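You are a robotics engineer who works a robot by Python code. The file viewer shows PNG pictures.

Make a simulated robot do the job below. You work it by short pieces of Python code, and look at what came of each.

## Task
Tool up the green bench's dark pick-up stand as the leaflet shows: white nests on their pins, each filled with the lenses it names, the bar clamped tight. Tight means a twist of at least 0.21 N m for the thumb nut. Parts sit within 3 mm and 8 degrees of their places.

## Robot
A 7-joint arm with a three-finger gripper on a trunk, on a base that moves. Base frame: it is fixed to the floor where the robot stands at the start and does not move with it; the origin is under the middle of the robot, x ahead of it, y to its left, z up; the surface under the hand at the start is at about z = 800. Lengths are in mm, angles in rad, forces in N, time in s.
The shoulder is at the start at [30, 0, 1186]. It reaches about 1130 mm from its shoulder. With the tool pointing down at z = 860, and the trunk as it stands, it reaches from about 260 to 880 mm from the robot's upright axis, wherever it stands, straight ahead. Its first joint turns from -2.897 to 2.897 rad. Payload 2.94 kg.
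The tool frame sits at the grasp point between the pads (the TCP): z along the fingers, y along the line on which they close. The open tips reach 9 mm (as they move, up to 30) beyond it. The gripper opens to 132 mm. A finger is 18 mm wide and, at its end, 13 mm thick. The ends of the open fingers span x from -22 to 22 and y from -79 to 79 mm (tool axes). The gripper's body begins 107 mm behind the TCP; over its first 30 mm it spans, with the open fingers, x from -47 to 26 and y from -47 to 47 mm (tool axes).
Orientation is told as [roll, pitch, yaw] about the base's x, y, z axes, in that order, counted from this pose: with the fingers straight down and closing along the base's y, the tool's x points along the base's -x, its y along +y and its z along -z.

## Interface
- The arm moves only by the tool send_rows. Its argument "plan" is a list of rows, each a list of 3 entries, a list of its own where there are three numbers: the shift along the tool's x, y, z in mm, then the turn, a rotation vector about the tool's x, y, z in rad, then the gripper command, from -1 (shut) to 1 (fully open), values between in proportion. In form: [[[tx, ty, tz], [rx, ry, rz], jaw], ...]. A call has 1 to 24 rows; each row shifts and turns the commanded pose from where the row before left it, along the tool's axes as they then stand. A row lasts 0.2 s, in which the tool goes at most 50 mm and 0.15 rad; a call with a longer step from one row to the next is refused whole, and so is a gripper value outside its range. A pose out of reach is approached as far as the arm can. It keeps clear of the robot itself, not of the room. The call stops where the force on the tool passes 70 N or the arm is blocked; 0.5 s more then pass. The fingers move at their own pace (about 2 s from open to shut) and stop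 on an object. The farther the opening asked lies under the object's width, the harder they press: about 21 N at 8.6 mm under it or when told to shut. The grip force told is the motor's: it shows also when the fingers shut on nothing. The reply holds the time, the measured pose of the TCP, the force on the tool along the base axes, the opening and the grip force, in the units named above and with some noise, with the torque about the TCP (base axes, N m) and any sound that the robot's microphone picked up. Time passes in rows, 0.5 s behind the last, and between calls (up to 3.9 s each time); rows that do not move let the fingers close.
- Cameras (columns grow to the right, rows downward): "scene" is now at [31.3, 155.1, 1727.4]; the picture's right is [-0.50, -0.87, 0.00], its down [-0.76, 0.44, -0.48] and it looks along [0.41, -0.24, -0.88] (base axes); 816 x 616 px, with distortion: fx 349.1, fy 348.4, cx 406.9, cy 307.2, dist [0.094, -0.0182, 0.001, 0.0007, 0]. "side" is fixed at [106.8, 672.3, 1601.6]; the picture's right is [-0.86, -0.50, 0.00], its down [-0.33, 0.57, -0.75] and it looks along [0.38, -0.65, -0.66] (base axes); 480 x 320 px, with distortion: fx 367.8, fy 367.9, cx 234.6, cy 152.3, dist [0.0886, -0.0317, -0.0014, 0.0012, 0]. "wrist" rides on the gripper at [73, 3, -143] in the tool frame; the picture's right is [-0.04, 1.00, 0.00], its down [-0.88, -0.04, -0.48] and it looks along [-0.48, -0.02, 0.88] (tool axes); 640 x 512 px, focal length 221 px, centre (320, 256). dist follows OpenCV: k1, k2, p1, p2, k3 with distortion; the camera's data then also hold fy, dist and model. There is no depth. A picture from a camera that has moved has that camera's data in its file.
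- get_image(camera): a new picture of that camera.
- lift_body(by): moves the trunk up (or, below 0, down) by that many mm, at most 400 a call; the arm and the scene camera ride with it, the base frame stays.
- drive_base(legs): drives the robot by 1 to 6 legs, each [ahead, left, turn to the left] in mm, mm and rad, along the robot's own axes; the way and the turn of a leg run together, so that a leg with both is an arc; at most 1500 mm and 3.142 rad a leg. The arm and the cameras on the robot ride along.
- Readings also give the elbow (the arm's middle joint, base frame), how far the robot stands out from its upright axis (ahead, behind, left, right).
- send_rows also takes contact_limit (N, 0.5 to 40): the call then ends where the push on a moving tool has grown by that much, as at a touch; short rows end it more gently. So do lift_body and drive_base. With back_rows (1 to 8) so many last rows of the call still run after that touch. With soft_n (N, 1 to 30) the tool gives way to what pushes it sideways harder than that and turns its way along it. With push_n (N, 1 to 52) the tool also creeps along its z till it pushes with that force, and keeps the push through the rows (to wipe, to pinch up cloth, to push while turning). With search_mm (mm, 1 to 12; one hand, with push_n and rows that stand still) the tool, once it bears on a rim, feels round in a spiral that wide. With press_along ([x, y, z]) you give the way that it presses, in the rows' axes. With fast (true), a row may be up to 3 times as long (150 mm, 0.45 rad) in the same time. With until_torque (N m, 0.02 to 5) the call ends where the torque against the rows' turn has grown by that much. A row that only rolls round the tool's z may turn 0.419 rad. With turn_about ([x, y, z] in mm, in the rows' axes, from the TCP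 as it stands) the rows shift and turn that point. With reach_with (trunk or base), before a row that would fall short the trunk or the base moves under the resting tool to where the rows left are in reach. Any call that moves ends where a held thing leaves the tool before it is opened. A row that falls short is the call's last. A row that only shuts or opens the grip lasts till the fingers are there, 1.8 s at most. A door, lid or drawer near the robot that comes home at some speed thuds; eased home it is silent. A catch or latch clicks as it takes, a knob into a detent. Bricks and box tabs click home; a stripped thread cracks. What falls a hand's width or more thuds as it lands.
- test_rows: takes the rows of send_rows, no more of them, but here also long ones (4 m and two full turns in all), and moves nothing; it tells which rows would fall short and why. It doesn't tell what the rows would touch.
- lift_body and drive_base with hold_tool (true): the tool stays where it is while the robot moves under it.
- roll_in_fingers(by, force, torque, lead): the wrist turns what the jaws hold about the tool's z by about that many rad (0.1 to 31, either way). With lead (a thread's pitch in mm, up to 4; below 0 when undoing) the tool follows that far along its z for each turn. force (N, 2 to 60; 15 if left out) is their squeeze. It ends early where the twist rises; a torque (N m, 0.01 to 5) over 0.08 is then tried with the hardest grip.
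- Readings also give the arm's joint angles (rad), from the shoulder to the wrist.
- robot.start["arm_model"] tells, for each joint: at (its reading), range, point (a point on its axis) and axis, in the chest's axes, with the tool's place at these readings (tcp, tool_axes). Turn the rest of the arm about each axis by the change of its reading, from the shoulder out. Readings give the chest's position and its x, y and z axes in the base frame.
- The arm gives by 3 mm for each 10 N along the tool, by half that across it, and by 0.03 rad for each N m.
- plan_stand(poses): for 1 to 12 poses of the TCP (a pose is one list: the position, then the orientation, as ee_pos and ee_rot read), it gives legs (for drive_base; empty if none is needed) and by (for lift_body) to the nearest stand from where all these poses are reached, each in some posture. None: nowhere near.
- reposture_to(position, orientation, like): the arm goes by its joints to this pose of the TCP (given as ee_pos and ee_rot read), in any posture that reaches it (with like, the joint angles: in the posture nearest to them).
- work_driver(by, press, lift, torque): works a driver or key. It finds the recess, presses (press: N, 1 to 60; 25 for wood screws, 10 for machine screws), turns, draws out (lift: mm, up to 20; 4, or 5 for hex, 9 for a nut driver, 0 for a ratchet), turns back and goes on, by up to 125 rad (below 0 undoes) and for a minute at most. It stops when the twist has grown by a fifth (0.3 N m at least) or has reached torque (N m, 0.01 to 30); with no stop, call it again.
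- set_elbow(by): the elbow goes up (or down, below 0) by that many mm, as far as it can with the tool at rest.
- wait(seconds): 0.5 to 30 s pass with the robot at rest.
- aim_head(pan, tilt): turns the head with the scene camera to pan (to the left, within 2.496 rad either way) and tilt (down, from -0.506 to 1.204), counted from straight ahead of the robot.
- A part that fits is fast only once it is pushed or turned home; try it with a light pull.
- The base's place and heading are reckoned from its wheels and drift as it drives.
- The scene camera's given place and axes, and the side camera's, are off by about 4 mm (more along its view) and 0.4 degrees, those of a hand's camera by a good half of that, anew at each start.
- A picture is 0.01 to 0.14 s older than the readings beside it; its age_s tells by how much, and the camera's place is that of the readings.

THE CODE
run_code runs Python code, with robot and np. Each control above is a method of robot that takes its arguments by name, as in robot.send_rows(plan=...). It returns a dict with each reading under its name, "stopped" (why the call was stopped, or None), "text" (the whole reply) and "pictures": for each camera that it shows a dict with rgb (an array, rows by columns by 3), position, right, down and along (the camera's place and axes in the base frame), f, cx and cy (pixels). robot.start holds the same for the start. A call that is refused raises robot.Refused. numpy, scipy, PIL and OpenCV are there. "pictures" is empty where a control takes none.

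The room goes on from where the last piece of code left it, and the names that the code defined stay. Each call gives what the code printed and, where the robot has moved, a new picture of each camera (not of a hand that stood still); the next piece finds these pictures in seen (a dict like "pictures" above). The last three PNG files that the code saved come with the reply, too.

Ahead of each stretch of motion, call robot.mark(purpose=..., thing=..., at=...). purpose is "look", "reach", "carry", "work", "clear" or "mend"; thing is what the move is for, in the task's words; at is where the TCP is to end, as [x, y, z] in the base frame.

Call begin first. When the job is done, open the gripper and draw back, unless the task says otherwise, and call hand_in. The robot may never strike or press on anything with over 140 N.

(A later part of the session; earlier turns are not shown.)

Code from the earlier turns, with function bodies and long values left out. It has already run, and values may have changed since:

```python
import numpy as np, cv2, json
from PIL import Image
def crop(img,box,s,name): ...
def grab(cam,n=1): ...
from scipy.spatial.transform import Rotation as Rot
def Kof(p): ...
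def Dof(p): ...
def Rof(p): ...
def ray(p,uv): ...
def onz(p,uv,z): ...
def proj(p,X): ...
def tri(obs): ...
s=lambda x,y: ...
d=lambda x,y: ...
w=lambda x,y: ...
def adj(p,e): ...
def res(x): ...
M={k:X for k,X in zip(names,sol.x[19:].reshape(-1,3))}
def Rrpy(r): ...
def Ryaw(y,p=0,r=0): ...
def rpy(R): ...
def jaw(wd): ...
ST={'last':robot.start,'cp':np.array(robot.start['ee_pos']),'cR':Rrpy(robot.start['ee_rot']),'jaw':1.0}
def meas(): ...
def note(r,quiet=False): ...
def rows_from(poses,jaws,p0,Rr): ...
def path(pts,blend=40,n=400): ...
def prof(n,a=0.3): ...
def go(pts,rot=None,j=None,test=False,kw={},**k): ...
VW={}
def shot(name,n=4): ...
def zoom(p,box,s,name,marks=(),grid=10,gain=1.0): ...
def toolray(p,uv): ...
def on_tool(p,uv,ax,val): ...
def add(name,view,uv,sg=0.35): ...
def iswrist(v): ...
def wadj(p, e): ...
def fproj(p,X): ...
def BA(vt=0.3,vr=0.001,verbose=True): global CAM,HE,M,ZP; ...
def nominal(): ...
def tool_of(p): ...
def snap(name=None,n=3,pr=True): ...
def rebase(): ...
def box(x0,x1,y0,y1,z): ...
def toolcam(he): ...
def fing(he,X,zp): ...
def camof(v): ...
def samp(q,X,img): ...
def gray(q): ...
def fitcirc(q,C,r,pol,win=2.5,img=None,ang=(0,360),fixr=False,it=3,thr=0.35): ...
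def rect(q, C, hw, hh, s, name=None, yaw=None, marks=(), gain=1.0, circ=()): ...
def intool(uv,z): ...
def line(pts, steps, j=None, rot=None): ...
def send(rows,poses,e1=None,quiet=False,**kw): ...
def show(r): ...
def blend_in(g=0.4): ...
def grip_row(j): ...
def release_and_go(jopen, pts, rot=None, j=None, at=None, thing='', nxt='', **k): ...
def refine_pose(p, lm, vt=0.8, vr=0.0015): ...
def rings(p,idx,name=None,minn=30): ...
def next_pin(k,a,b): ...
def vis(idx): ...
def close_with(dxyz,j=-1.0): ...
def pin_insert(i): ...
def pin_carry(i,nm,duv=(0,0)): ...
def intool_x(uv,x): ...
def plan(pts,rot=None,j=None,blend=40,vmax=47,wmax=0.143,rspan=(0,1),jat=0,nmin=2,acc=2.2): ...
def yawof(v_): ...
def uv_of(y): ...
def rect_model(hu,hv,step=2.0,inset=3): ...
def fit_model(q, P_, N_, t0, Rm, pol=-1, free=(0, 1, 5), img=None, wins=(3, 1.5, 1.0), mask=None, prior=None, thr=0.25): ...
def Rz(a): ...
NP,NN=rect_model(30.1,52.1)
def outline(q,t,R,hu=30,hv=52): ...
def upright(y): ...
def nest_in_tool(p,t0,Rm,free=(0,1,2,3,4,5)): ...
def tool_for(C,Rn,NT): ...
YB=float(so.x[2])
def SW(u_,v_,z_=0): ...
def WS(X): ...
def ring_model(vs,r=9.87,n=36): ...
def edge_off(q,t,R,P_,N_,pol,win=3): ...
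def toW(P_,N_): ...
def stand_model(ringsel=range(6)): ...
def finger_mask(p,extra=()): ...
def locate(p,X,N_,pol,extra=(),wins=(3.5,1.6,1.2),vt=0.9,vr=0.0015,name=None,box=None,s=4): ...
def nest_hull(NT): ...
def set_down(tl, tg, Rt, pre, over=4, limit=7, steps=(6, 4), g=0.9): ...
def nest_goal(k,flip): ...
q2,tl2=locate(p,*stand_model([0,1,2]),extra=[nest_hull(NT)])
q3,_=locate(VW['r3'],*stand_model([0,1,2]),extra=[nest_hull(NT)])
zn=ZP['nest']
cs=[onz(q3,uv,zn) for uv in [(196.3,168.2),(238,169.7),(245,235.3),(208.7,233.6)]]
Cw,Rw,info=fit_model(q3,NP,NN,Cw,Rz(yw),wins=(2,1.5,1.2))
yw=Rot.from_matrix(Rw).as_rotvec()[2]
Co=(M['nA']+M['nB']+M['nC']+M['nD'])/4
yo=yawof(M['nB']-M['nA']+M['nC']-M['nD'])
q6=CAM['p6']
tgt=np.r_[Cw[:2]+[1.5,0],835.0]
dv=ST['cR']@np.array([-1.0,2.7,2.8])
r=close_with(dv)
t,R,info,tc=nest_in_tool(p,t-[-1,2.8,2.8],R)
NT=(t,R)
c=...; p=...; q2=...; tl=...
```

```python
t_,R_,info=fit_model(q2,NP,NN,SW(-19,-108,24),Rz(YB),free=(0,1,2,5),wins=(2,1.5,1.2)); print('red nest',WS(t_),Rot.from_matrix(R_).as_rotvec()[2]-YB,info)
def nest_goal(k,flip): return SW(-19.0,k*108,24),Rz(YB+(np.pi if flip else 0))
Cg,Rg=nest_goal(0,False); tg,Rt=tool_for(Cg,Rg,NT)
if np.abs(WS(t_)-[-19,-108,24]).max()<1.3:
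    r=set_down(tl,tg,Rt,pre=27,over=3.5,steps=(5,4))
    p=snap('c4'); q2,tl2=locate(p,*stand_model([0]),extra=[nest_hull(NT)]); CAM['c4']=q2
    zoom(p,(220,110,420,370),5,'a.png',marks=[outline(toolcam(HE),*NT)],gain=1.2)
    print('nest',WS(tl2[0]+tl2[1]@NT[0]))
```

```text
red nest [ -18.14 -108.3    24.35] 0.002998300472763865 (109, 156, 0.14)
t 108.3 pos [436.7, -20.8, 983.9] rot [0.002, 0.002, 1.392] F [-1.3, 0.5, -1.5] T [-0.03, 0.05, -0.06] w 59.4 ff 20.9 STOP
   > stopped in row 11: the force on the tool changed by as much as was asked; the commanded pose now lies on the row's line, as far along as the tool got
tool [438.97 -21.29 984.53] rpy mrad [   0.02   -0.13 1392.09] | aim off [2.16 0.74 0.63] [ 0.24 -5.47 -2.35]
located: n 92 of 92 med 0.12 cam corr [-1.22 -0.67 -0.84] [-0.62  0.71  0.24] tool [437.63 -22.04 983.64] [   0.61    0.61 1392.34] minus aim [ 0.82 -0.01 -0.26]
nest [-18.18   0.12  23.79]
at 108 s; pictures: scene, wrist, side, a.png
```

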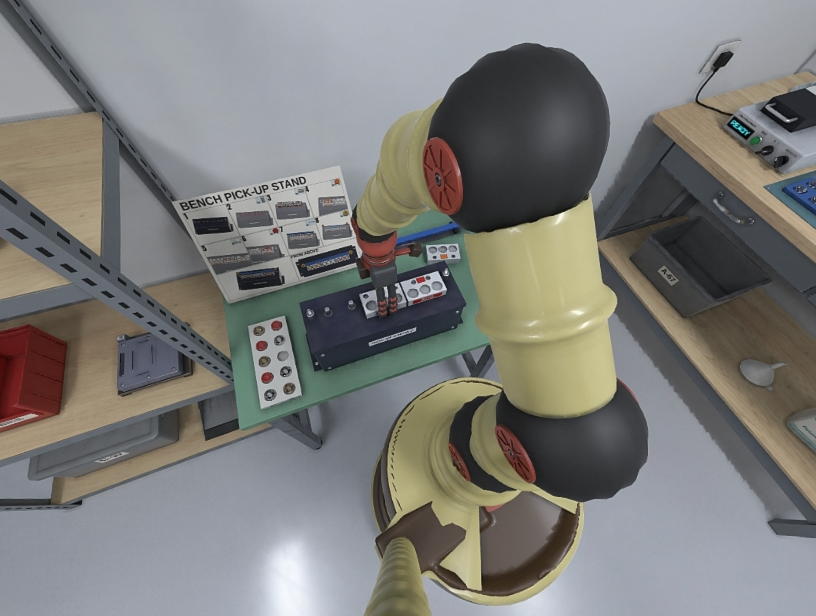

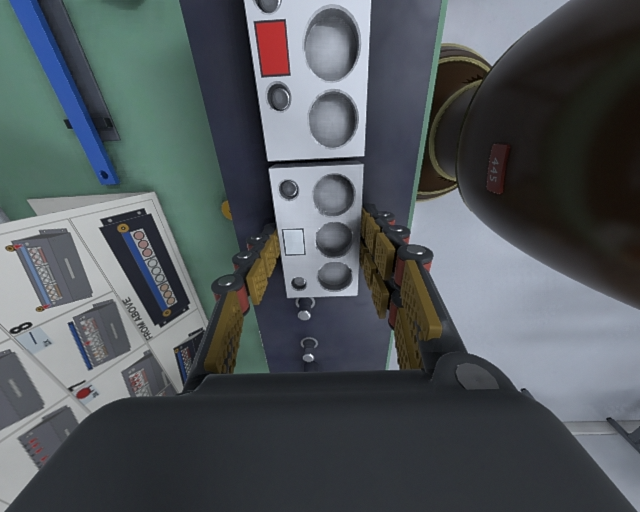

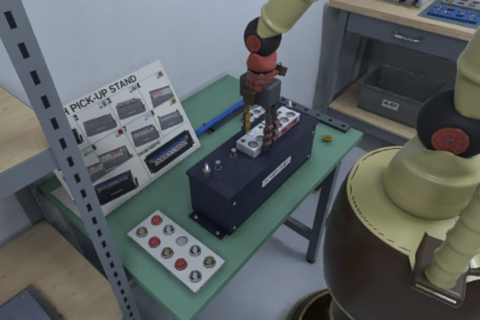

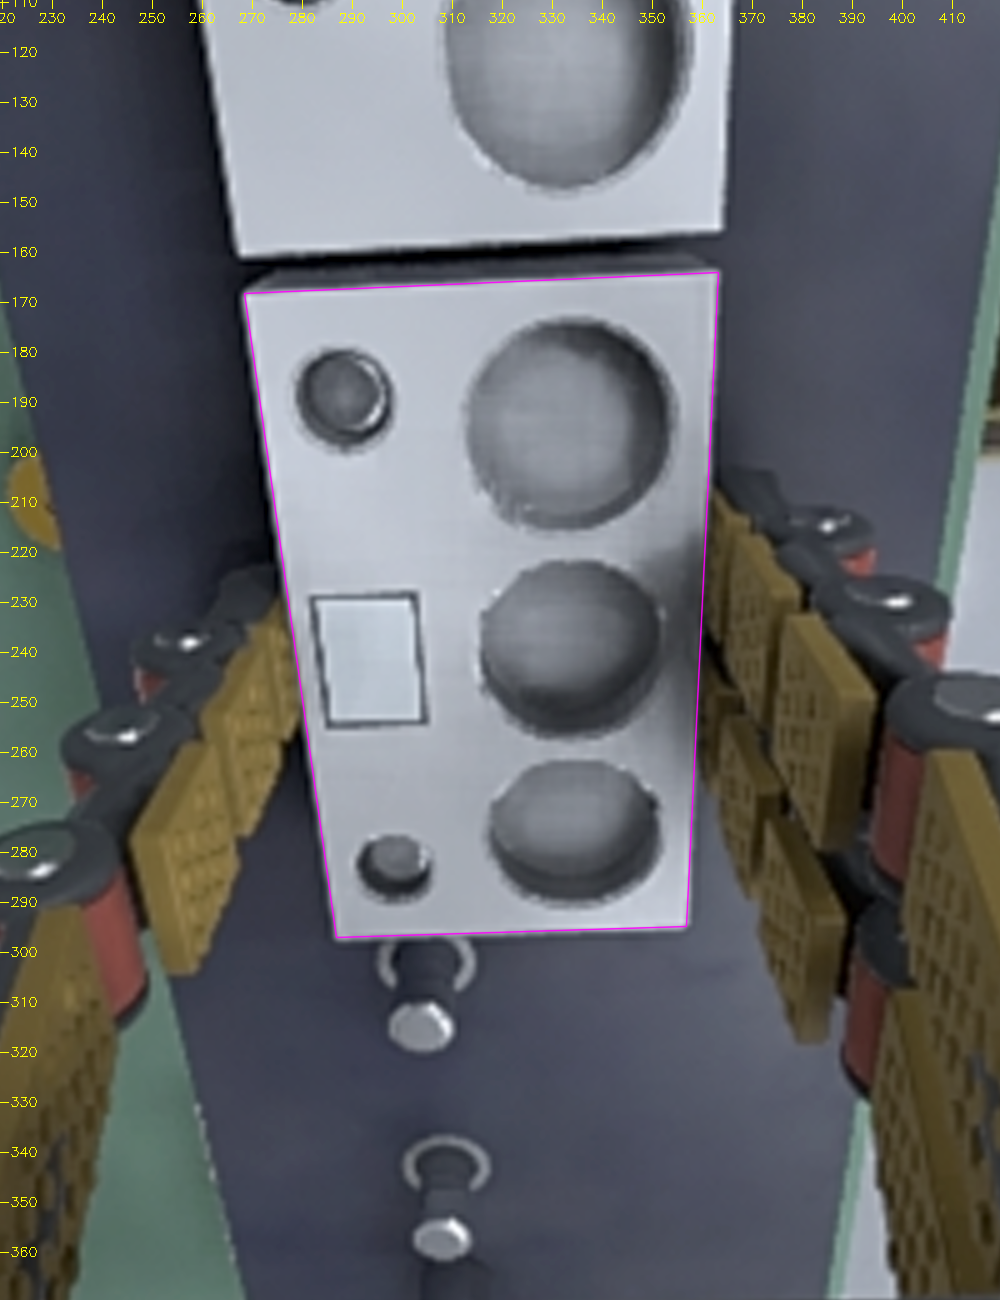

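```python
ST['cp'][:2]=0.5*(ST['cp'][:2]+tl2[0][:2]); ST['yaw']=rpy(ST['cR'])[2]
Co=np.array([574.2,-307.5,824.8]); yo=-0.4512
print('rack near edge',onz(CAM['p6'],(500,293.5),801),onz(CAM['p6'],(420,296),801))
c=ST['cp'].copy(); tgt=np.r_[Co[:2],834.0]
release_and_go(jaw(76),[np.r_[c[:2],1028],np.r_[tgt[:2]+[-15,45],1028],np.r_[tgt[:2],930],tgt],upright(yo+np.pi/2+0.004),None,thing='clear nest',nxt='amber nest',blend=[18,50,40],rspan=(0.1,0.65))
p=snap('o1'); tl=p['tool']
t,R,info,tc=nest_in_tool(p,tl[1].T@(Co-tl[0]),tl[1].T@Rz(yo),free=(0,1,2,5)); print(tl[1].T@(Co-tl[0]),t,Rot.from_matrix(R@Rz(yo).T@tl[1]).as_rotvec()*1000,info)
zoom(p,(220,130,420,370),5,'a.png',marks=[outline(tc,t,R)],gain=1.2)
```

```text
rack near edge [ 652.66 -271.29  801.  ] [ 638.34 -353.99  801.  ]
t 110.0 pos [435.8, -21.6, 984.1] rot [0.003, 0.002, 1.392] F [-0.8, -0.3, -0.2] T [0.01, -0.02, -0.02] w 75.9 ff 0.1 
   > mean force: [-0.35, 0.07, -0.19]
t 113.7 pos [573.9, -308.0, 833.7] rot [0.0, -0.004, 1.126] F [-0.9, 0.9, 0.6] T [0.02, -0.01, 0.01] w 75.9 ff 0.1 
tool [ 574.49 -307.09  834.62] rpy mrad [  -3.73   -4.39 1125.82] | aim off [0.29 0.41 0.62] [-0.99 -3.63  1.22]
[0.54 0.12 9.82] [ 0.7  -0.94  9.95] [-0.   0.  -0.8] (67, 156, 0.14)
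at 114 s; pictures: scene, wrist, side, a.png
```

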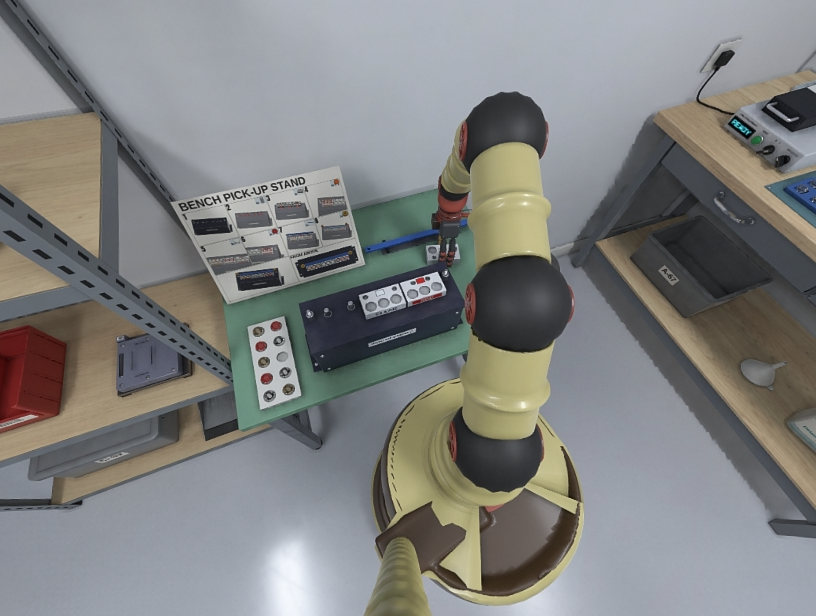

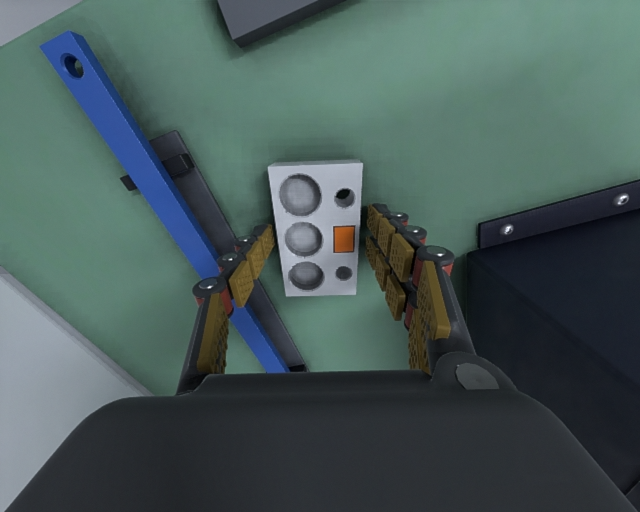

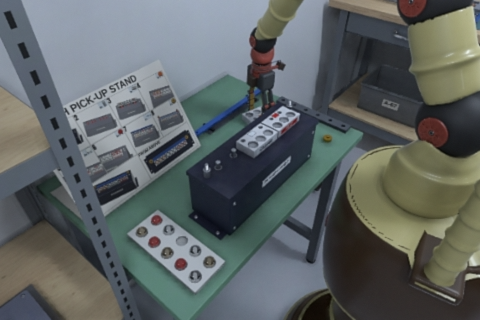

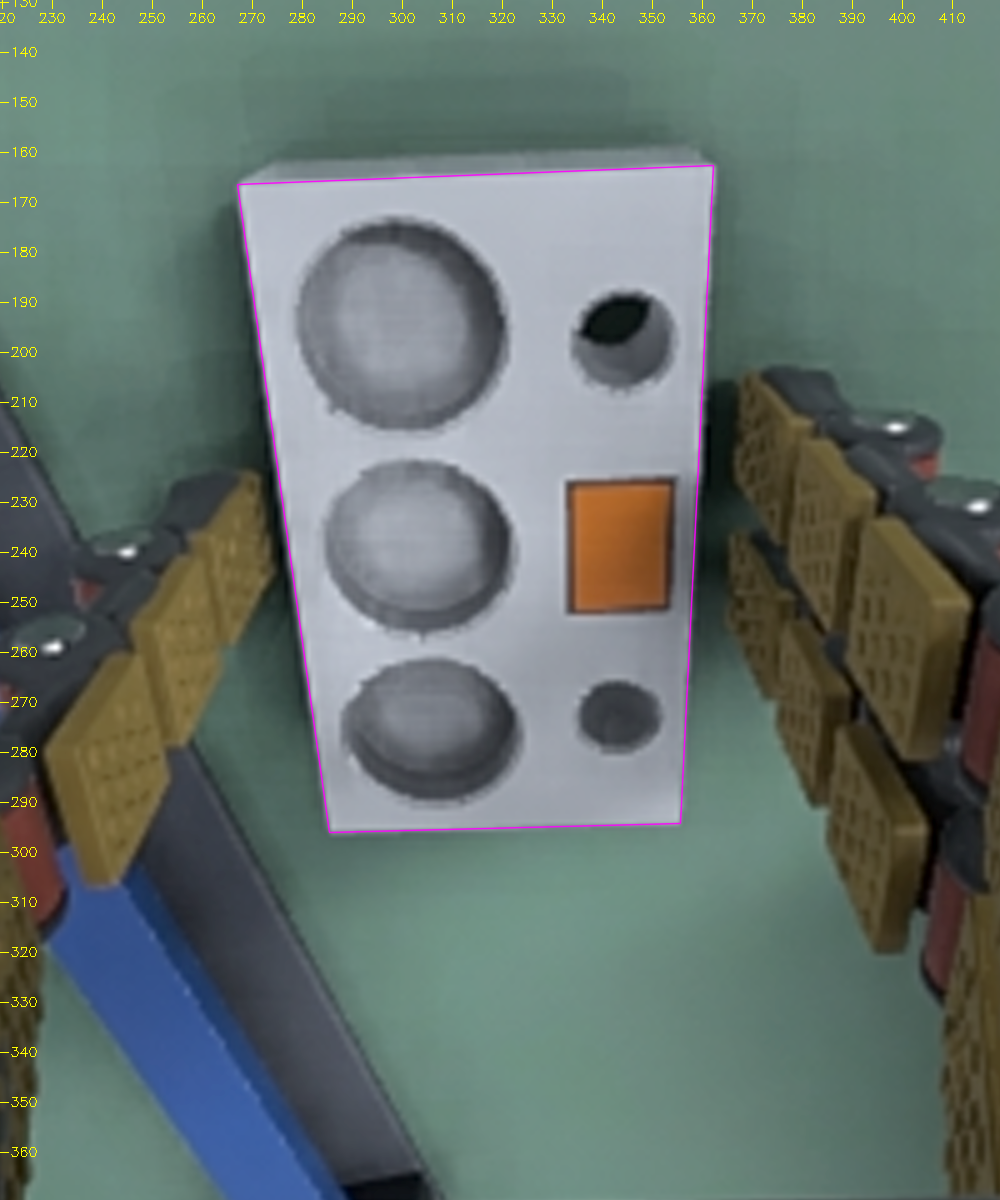

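```python
robot.mark(purpose='reach',thing='amber nest',at=[float(a) for a in ST['cp']])
r=close_with(ST['cR']@np.array([0.5,-0.8,0]))
p=snap('o2'); tl=p['tool']
t,R,info,tc=nest_in_tool(p,t-[0.5,-0.9,0],R); print(t,Rot.from_matrix(R@Rz(yo).T@tl[1]).as_rotvec()*1000,info); NT=(t,R)
def nest_goal(k,flip): return SW(-18.6,k*108,24),Rz(YB+(np.pi if flip else 0))
if 58<r['width']<62 and info[0]>55:
    Cg,Rg=nest_goal(1,True); tg,Rt=tool_for(Cg,Rg,NT); c=ST['cp'].copy(); print(tg,rpy(Rt))
    pts=[np.r_[c[:2],1052],np.r_[tg[:2],1052],np.r_[tg[:2],1032]]
    for acc in (2.5,2.2,1.8,1.4,1.0):
        rows,poses,e1=plan(pts,upright(rpy(Rt)[2]),None,blend=[70,18],rspan=(0.035,0.97),wmax=0.1455,acc=acc)
        if len(rows)<=24: break
    print(len(rows),acc); tr=robot.test_rows(plan=rows[:24])['text']; print(tr)
    if tr.startswith('every'):
        robot.mark(purpose='carry',thing='amber nest',at=tg.tolist())
        send(rows,poses,e1)
        p=snap('o3'); q2,tl=locate(p,*stand_model([]),extra=[nest_hull(NT)],name='a.png',box=(180,0,460,380),s=3.5); CAM['o3']=q2
        Cn=tl[0]+tl[1]@NT[0]; Rn=tl[1]@NT[1]; print('nest now',WS(Cn),Rot.from_matrix(Rn@Rg.T).as_rotvec()*1000)
        zoom(p,(230,110,410,370),5,'b.png',marks=[outline(tc,*NT),fproj(q2,SW(0,178,38.5))[0],outline(q2,SW(-18.2,0,24),Rz(YB))],gain=1.0)
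```

```text
t 115.1 pos [574.2, -308.1, 832.6] rot [0.001, -0.004, 1.124] F [0.3, -0.8, -0.4] T [-0.06, 0.09, 0.06] w 60.0 ff 20.1 
tool [ 575.07 -307.55  832.93] rpy mrad [   0.23   -6.1  1125.59] | aim off [ 0.37  0.75 -1.07] [ 2.97 -5.34  0.99]
[ 0.21 -0.07  9.  ] [3.07 1.74 0.  ] (67, 156, 0.15)
[456.3   84.3  982.75] [ 0.   -0.01 -1.74]
24 2.5
every row is in reach
t 121.1 pos [455.7, 84.7, 1031.2] rot [0.001, 0.003, -1.742] F [-0.5, -0.3, -2.2] T [0.02, 0.0, 0.0] w 60.0 ff 21.0 
tool [ 455.82   86.08 1030.54] rpy mrad [    1.45     2.25 -1742.25] | aim off [-0.48  1.78 -1.46] [-1.39  2.26 -1.45]
located: n 70 of 71 med 0.12 cam corr [-0.16 -1.15  0.42] [-0.37  0.07  0.92] tool [ 455.71   84.86 1030.98] [    1.45     1.87 -1741.33] minus aim [-0.59  0.56 -1.02]
nest now [-19.29 108.53  72.23] [9.88 0.18 0.46]
at 121 s; pictures: scene, wrist, side, a.png, b.png
```

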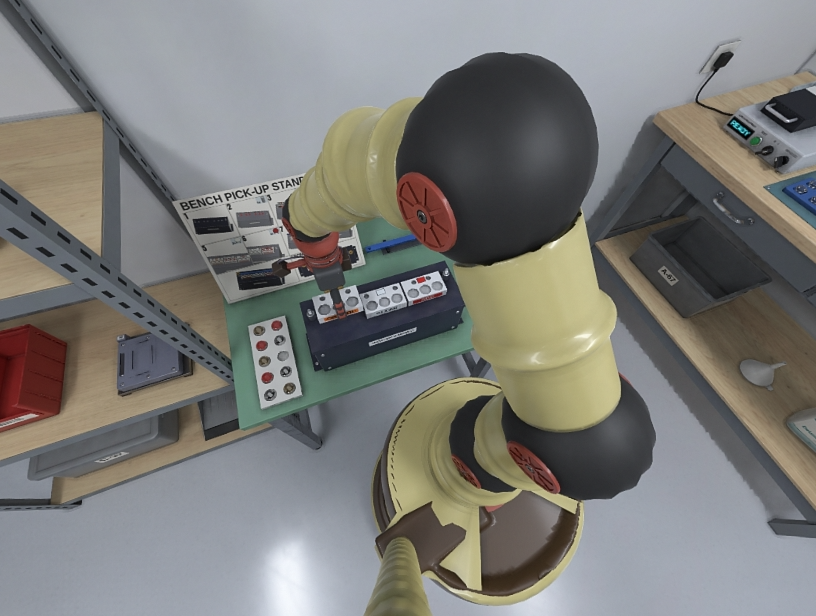

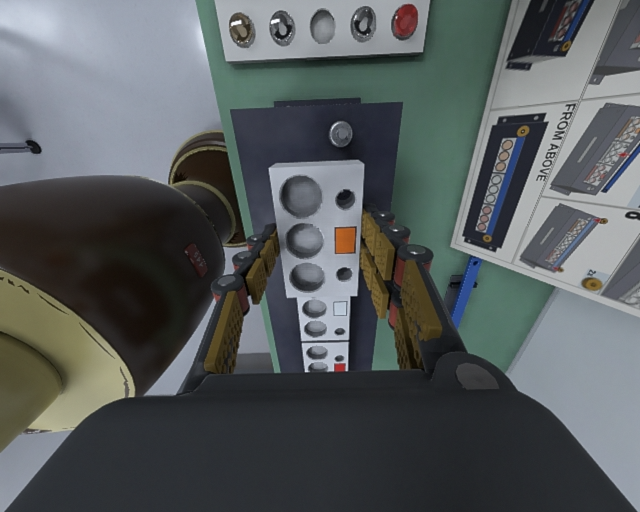

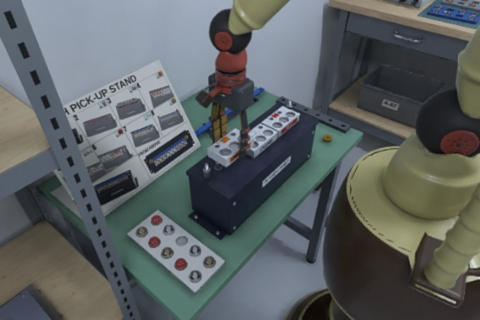

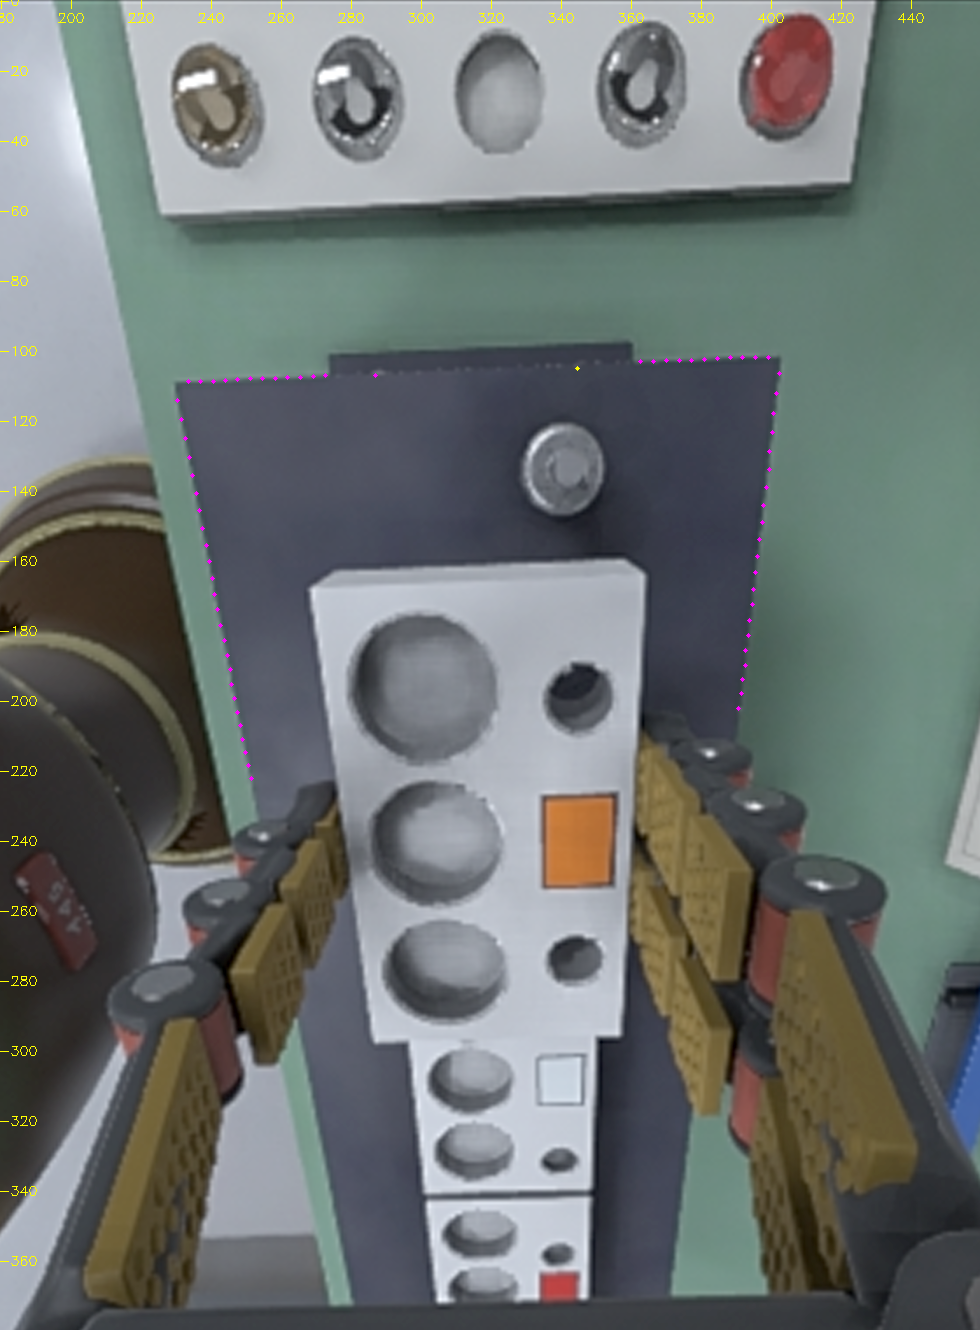

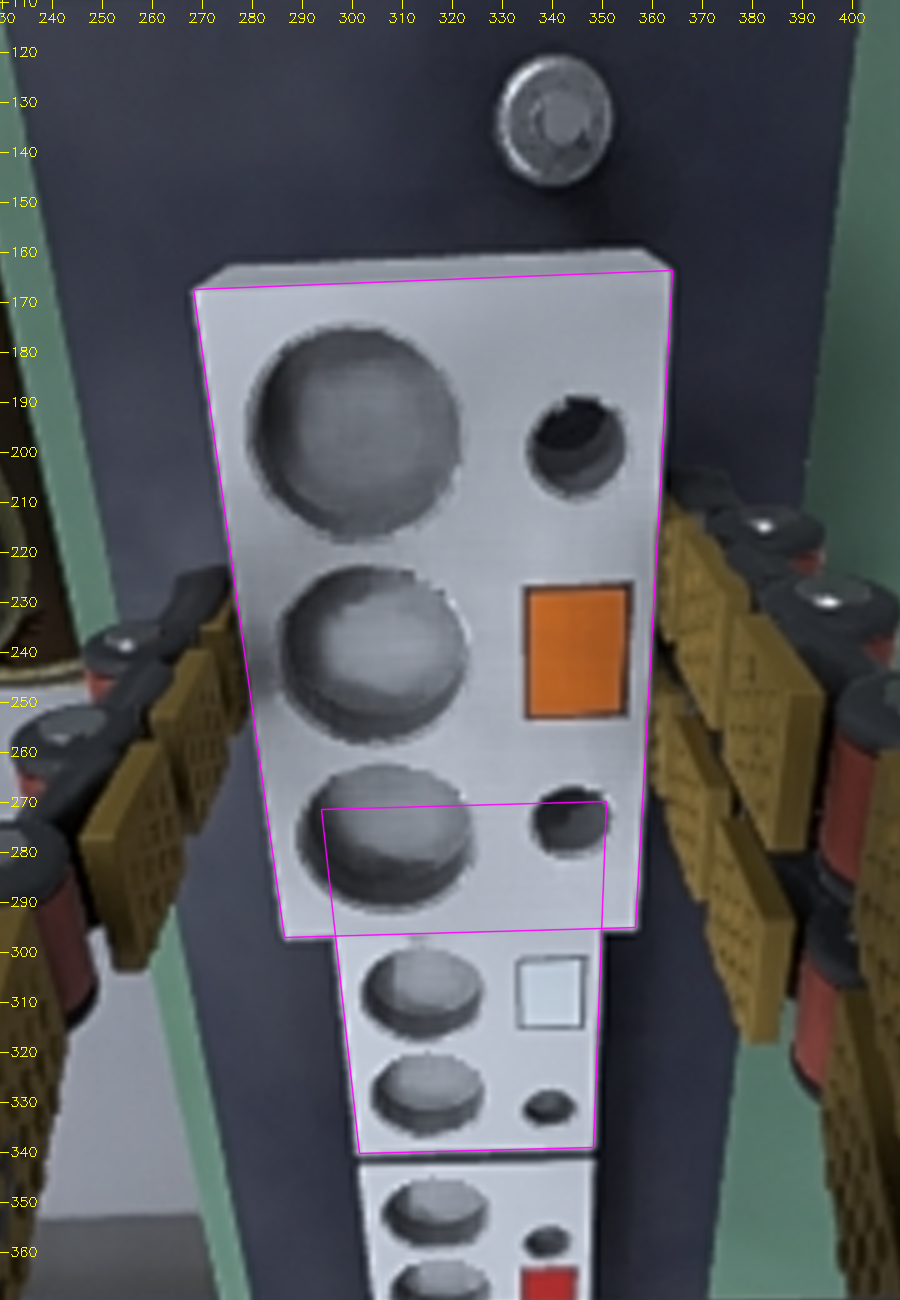

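```python
r=set_down(tl,tg,Rt,pre=28,over=3.5,steps=(6,4))
p=snap('o4'); q2,tl2=locate(p,*stand_model([]),extra=[nest_hull(NT)]); CAM['o4']=q2
print('nest',WS(tl2[0]+tl2[1]@NT[0]))
zoom(p,(220,110,420,370),5,'a.png',marks=[outline(toolcam(HE),*NT)],gain=1.2)
zoom(VW['r2'],(110,0,320,115),7,'b.png',gain=1.1)
zoom(VW['h1b'],(390,50,540,270),6,'c.png',gain=1.1)
```

```text
t 124.3 pos [456.9, 83.9, 982.3] rot [0.0, -0.005, -1.743] F [-3.3, -1.4, -0.8] T [0.04, 0.06, 0.01] w 60.0 ff 20.5 STOP
   > stopped in row 12: the force on the tool changed by as much as was asked; the commanded pose now lies on the row's line, as far along as the tool got
tool [455.47  85.33 982.74] rpy mrad [    0.88    -4.84 -1741.69] | aim off [-0.83  1.03  0.44] [-3.81  4.88 -0.43]
located: n 51 of 55 med 0.11 cam corr [ 1.23 -1.27 -0.14] [-0.2  -0.34 -0.16] tool [456.73  84.04 982.61] [    1.25    -4.98 -1741.85] minus aim [ 0.43 -0.26  0.31]
nest [-18.15 107.84  23.86]
at 124 s; pictures: scene, wrist, side, a.png, b.png, c.png
```

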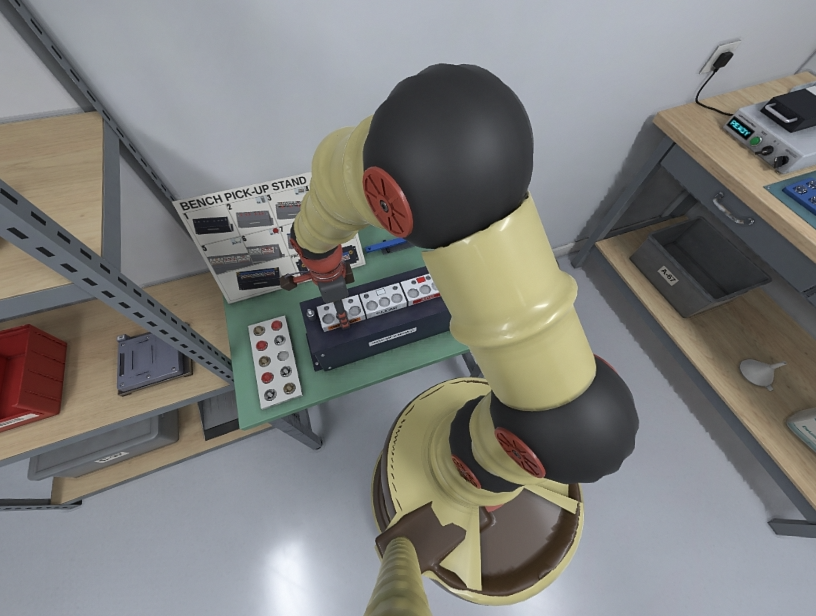

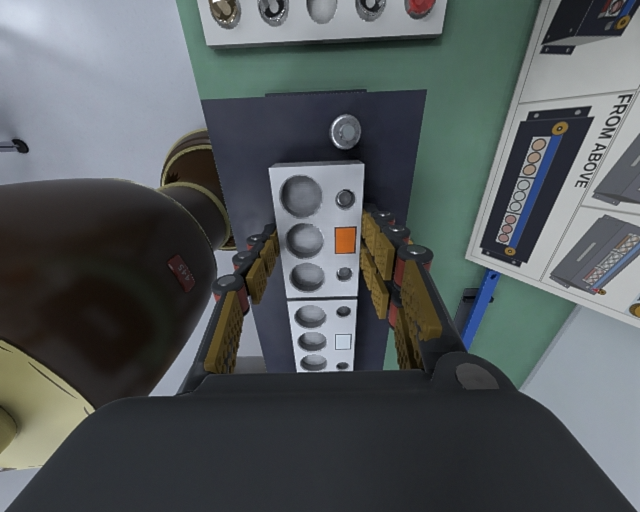

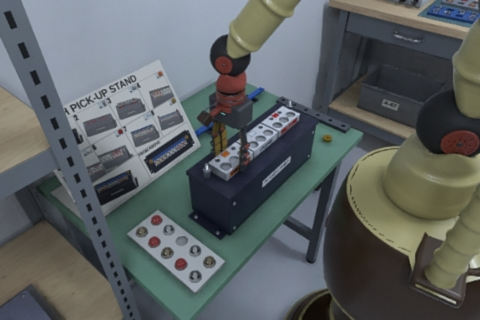

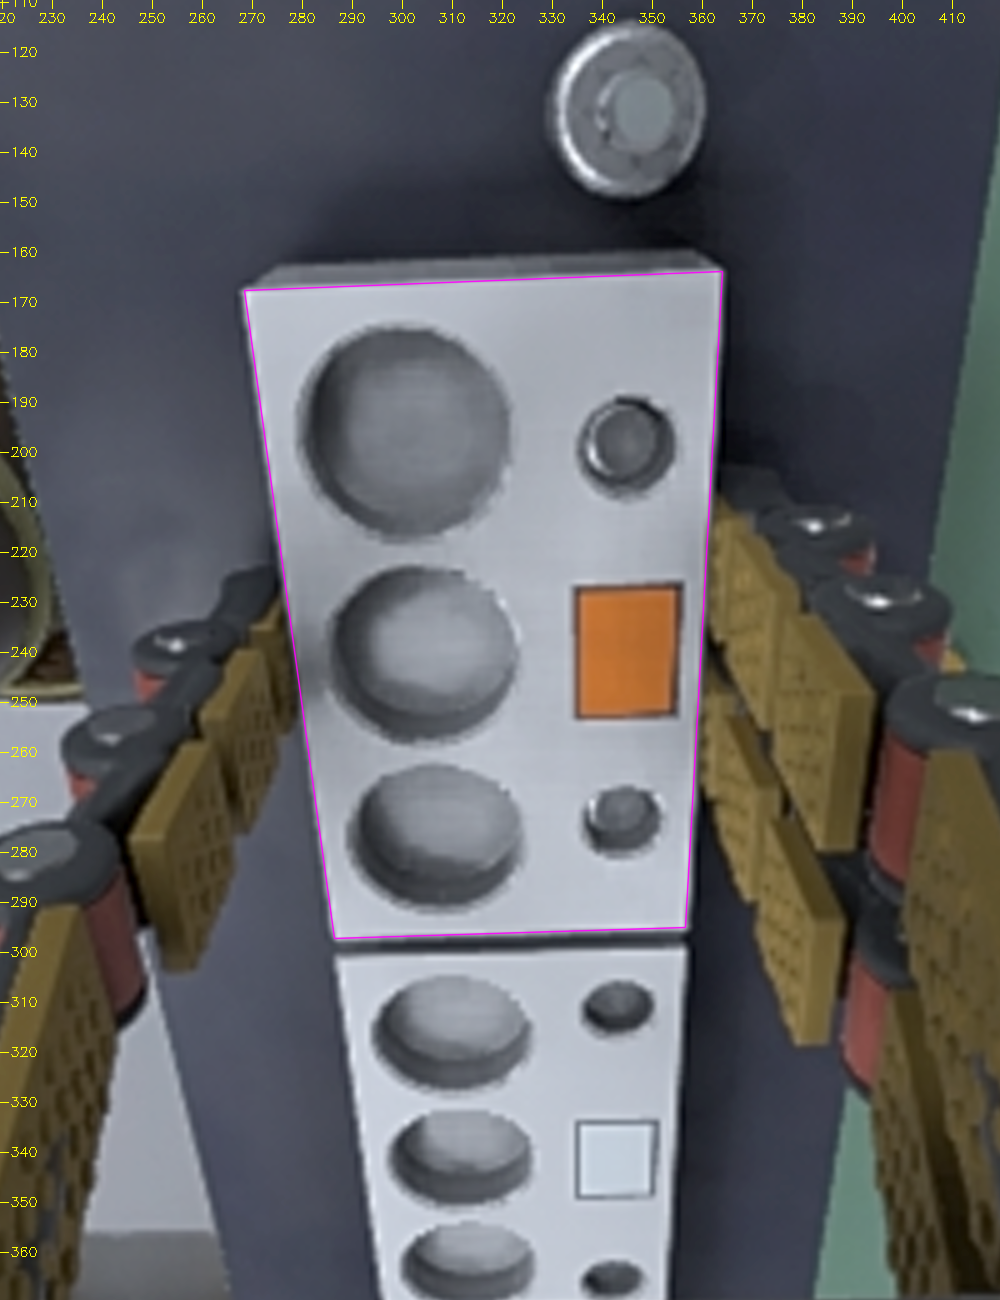

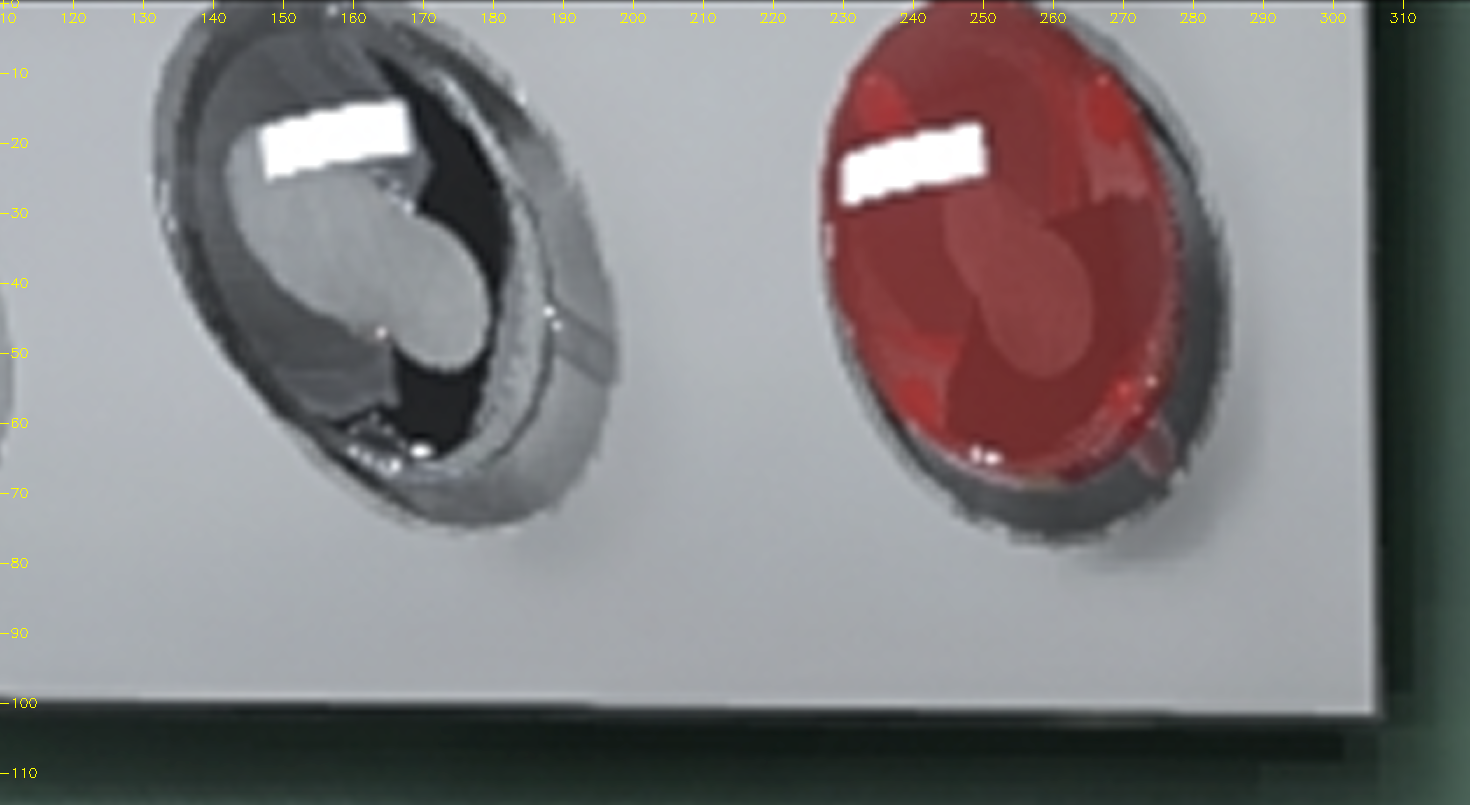

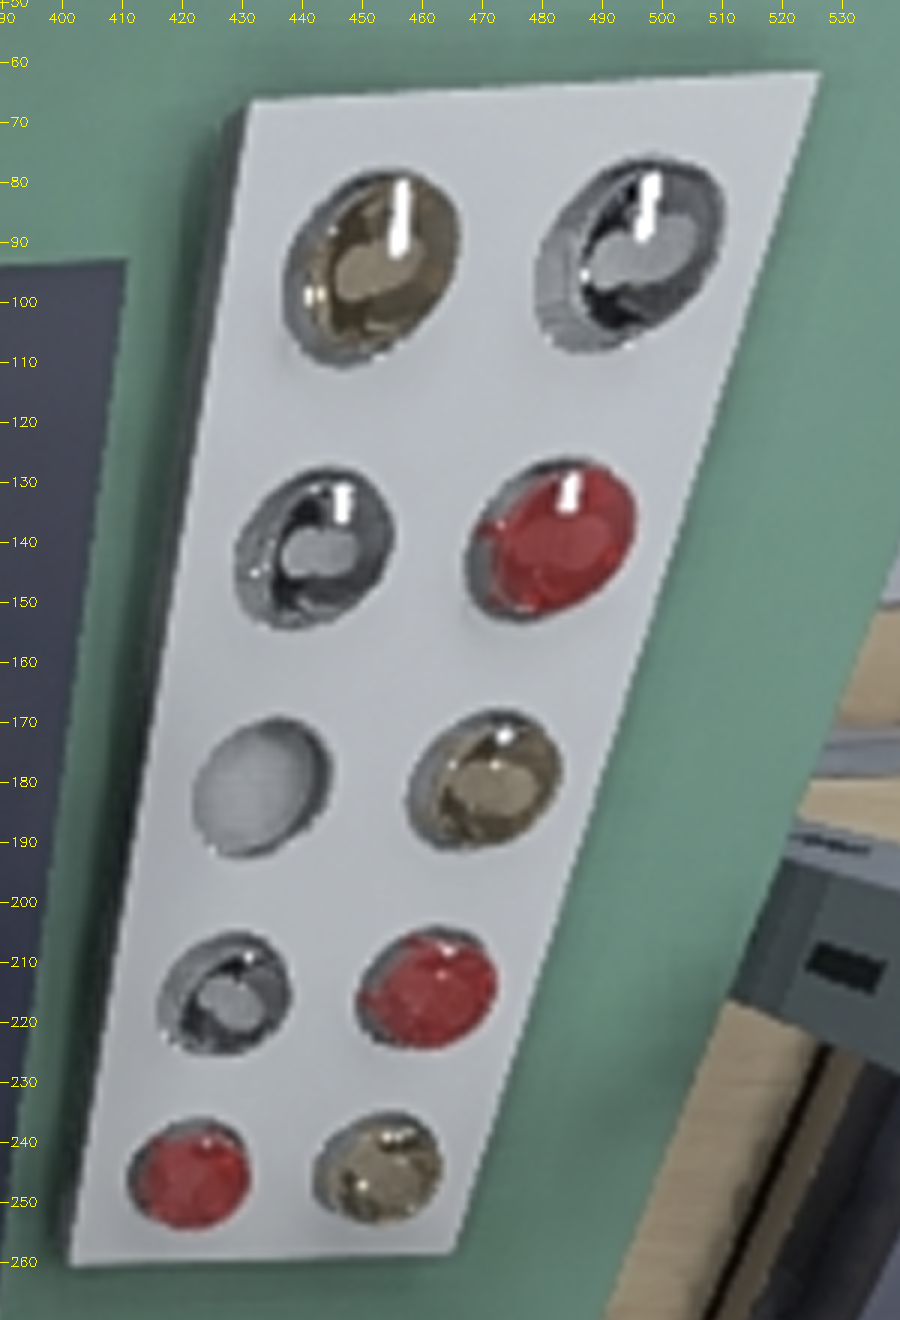

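```python
for v in ('h1a','h1b','h2a','h3a'):
    CAM[v],_=locate(VW[v],*stand_model(range(6)))
CAM['r1']=wadj(VW['r1'],HE); CAM['r2']=wadj(VW['r2'],HE)
TC={'NR':[('h1a',(420.7,72.8)),('h1b',(431.6,66.3)),('r1',(9.0,102.7)),('o3',(225.6,61.0))],
    'NL':[('h1a',(506.7,68.5)),('h1b',(526.4,61.3))],
    'FL':[('h1a',(455.4,250.5)),('h1b',(465.3,258.6))],
    'FR':[('h1a',(395.4,252.6)),('h1b',(401.3,260.7)),('r1',(312.8,106.8)),('r2',(306.5,101.7)),('o3',(422.6,52.0))]}
for k,o in TC.items(): print(k,tri([(CAM[v],uv) for v,uv in o]))
ims=[zoom(VW['c3'],(90,345,130,380),10,None,grid=0),zoom(VW['c4'],(65,378,105,413),10,None,grid=0),zoom(VW['c3'],(2,405,42,440),10,None,grid=0)]
ims2=[zoom(VW['h6a'],(528,378,568,413),10,None,grid=0),zoom(VW['h5a'],(568,378,608,413),10,None,grid=0),zoom(VW['h4a'],(540,378,580,413),10,None,grid=0)]
Image.fromarray(np.vstack([np.hstack(ims),np.hstack(ims2)])).save('a.png')
zoom(VW['h1a'],(480,120,640,340),6,'b.png',gain=1.2); zoom(VW['h3a'],(480,120,640,340),6,'c.png',gain=1.2)
```

```text
located: n 308 of 317 med 0.12 cam corr [ 0.53 -1.05  0.06] [-2.65 -0.26  1.  ] tool [ 479.23  110.95 1011.88] [  -6.06    2.64 -173.39] minus aim [22.93 26.65 29.58]
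located: n 285 of 289 med 0.12 cam corr [-0.83  0.44 -0.3 ] [ 0.18 -0.24  0.05] tool [478.92 110.43 984.38] [  -7.8     0.6  -173.43] minus aim [22.62 26.13  2.08]
located: n 345 of 355 med 0.11 cam corr [ 0.39  0.11 -0.1 ] [0.57 0.18 2.57] tool [ 470.3    48.87 1011.55] [  -4.5     0.73 -173.38] minus aim [ 14.   -35.43  29.25]
located: n 322 of 334 med 0.11 cam corr [-0.09  0.87 -0.99] [ 0.09  0.48 -0.09] tool [ 462.95   12.54 1009.54] [  -5.13    2.43 -174.04] minus aim [  6.65 -71.76  27.24]
NR (array([372.73, 257.92, 812.17]), [array([0.2, 0. ]), array([ 0.3, -0.1]), array([1.6, 1.5]), array([-0.3, -0.5])])
NL (array([390.17, 361.83, 805.74]), [array([ 0., -0.]), array([-0.,  0.])])
FL (array([624.7 , 309.53, 821.71]), [array([-0.1,  0.1]), array([ 0.1, -0.1])])
FR (array([613.94, 214.57, 811.65]), [array([0.1, 0.2]), array([-0.3, -0.2]), array([0.4, 0.6]), array([-0.6, -0.2]), array([ 0. , -0.7])])
at 124 s; pictures: a.png, b.png, c.png
```

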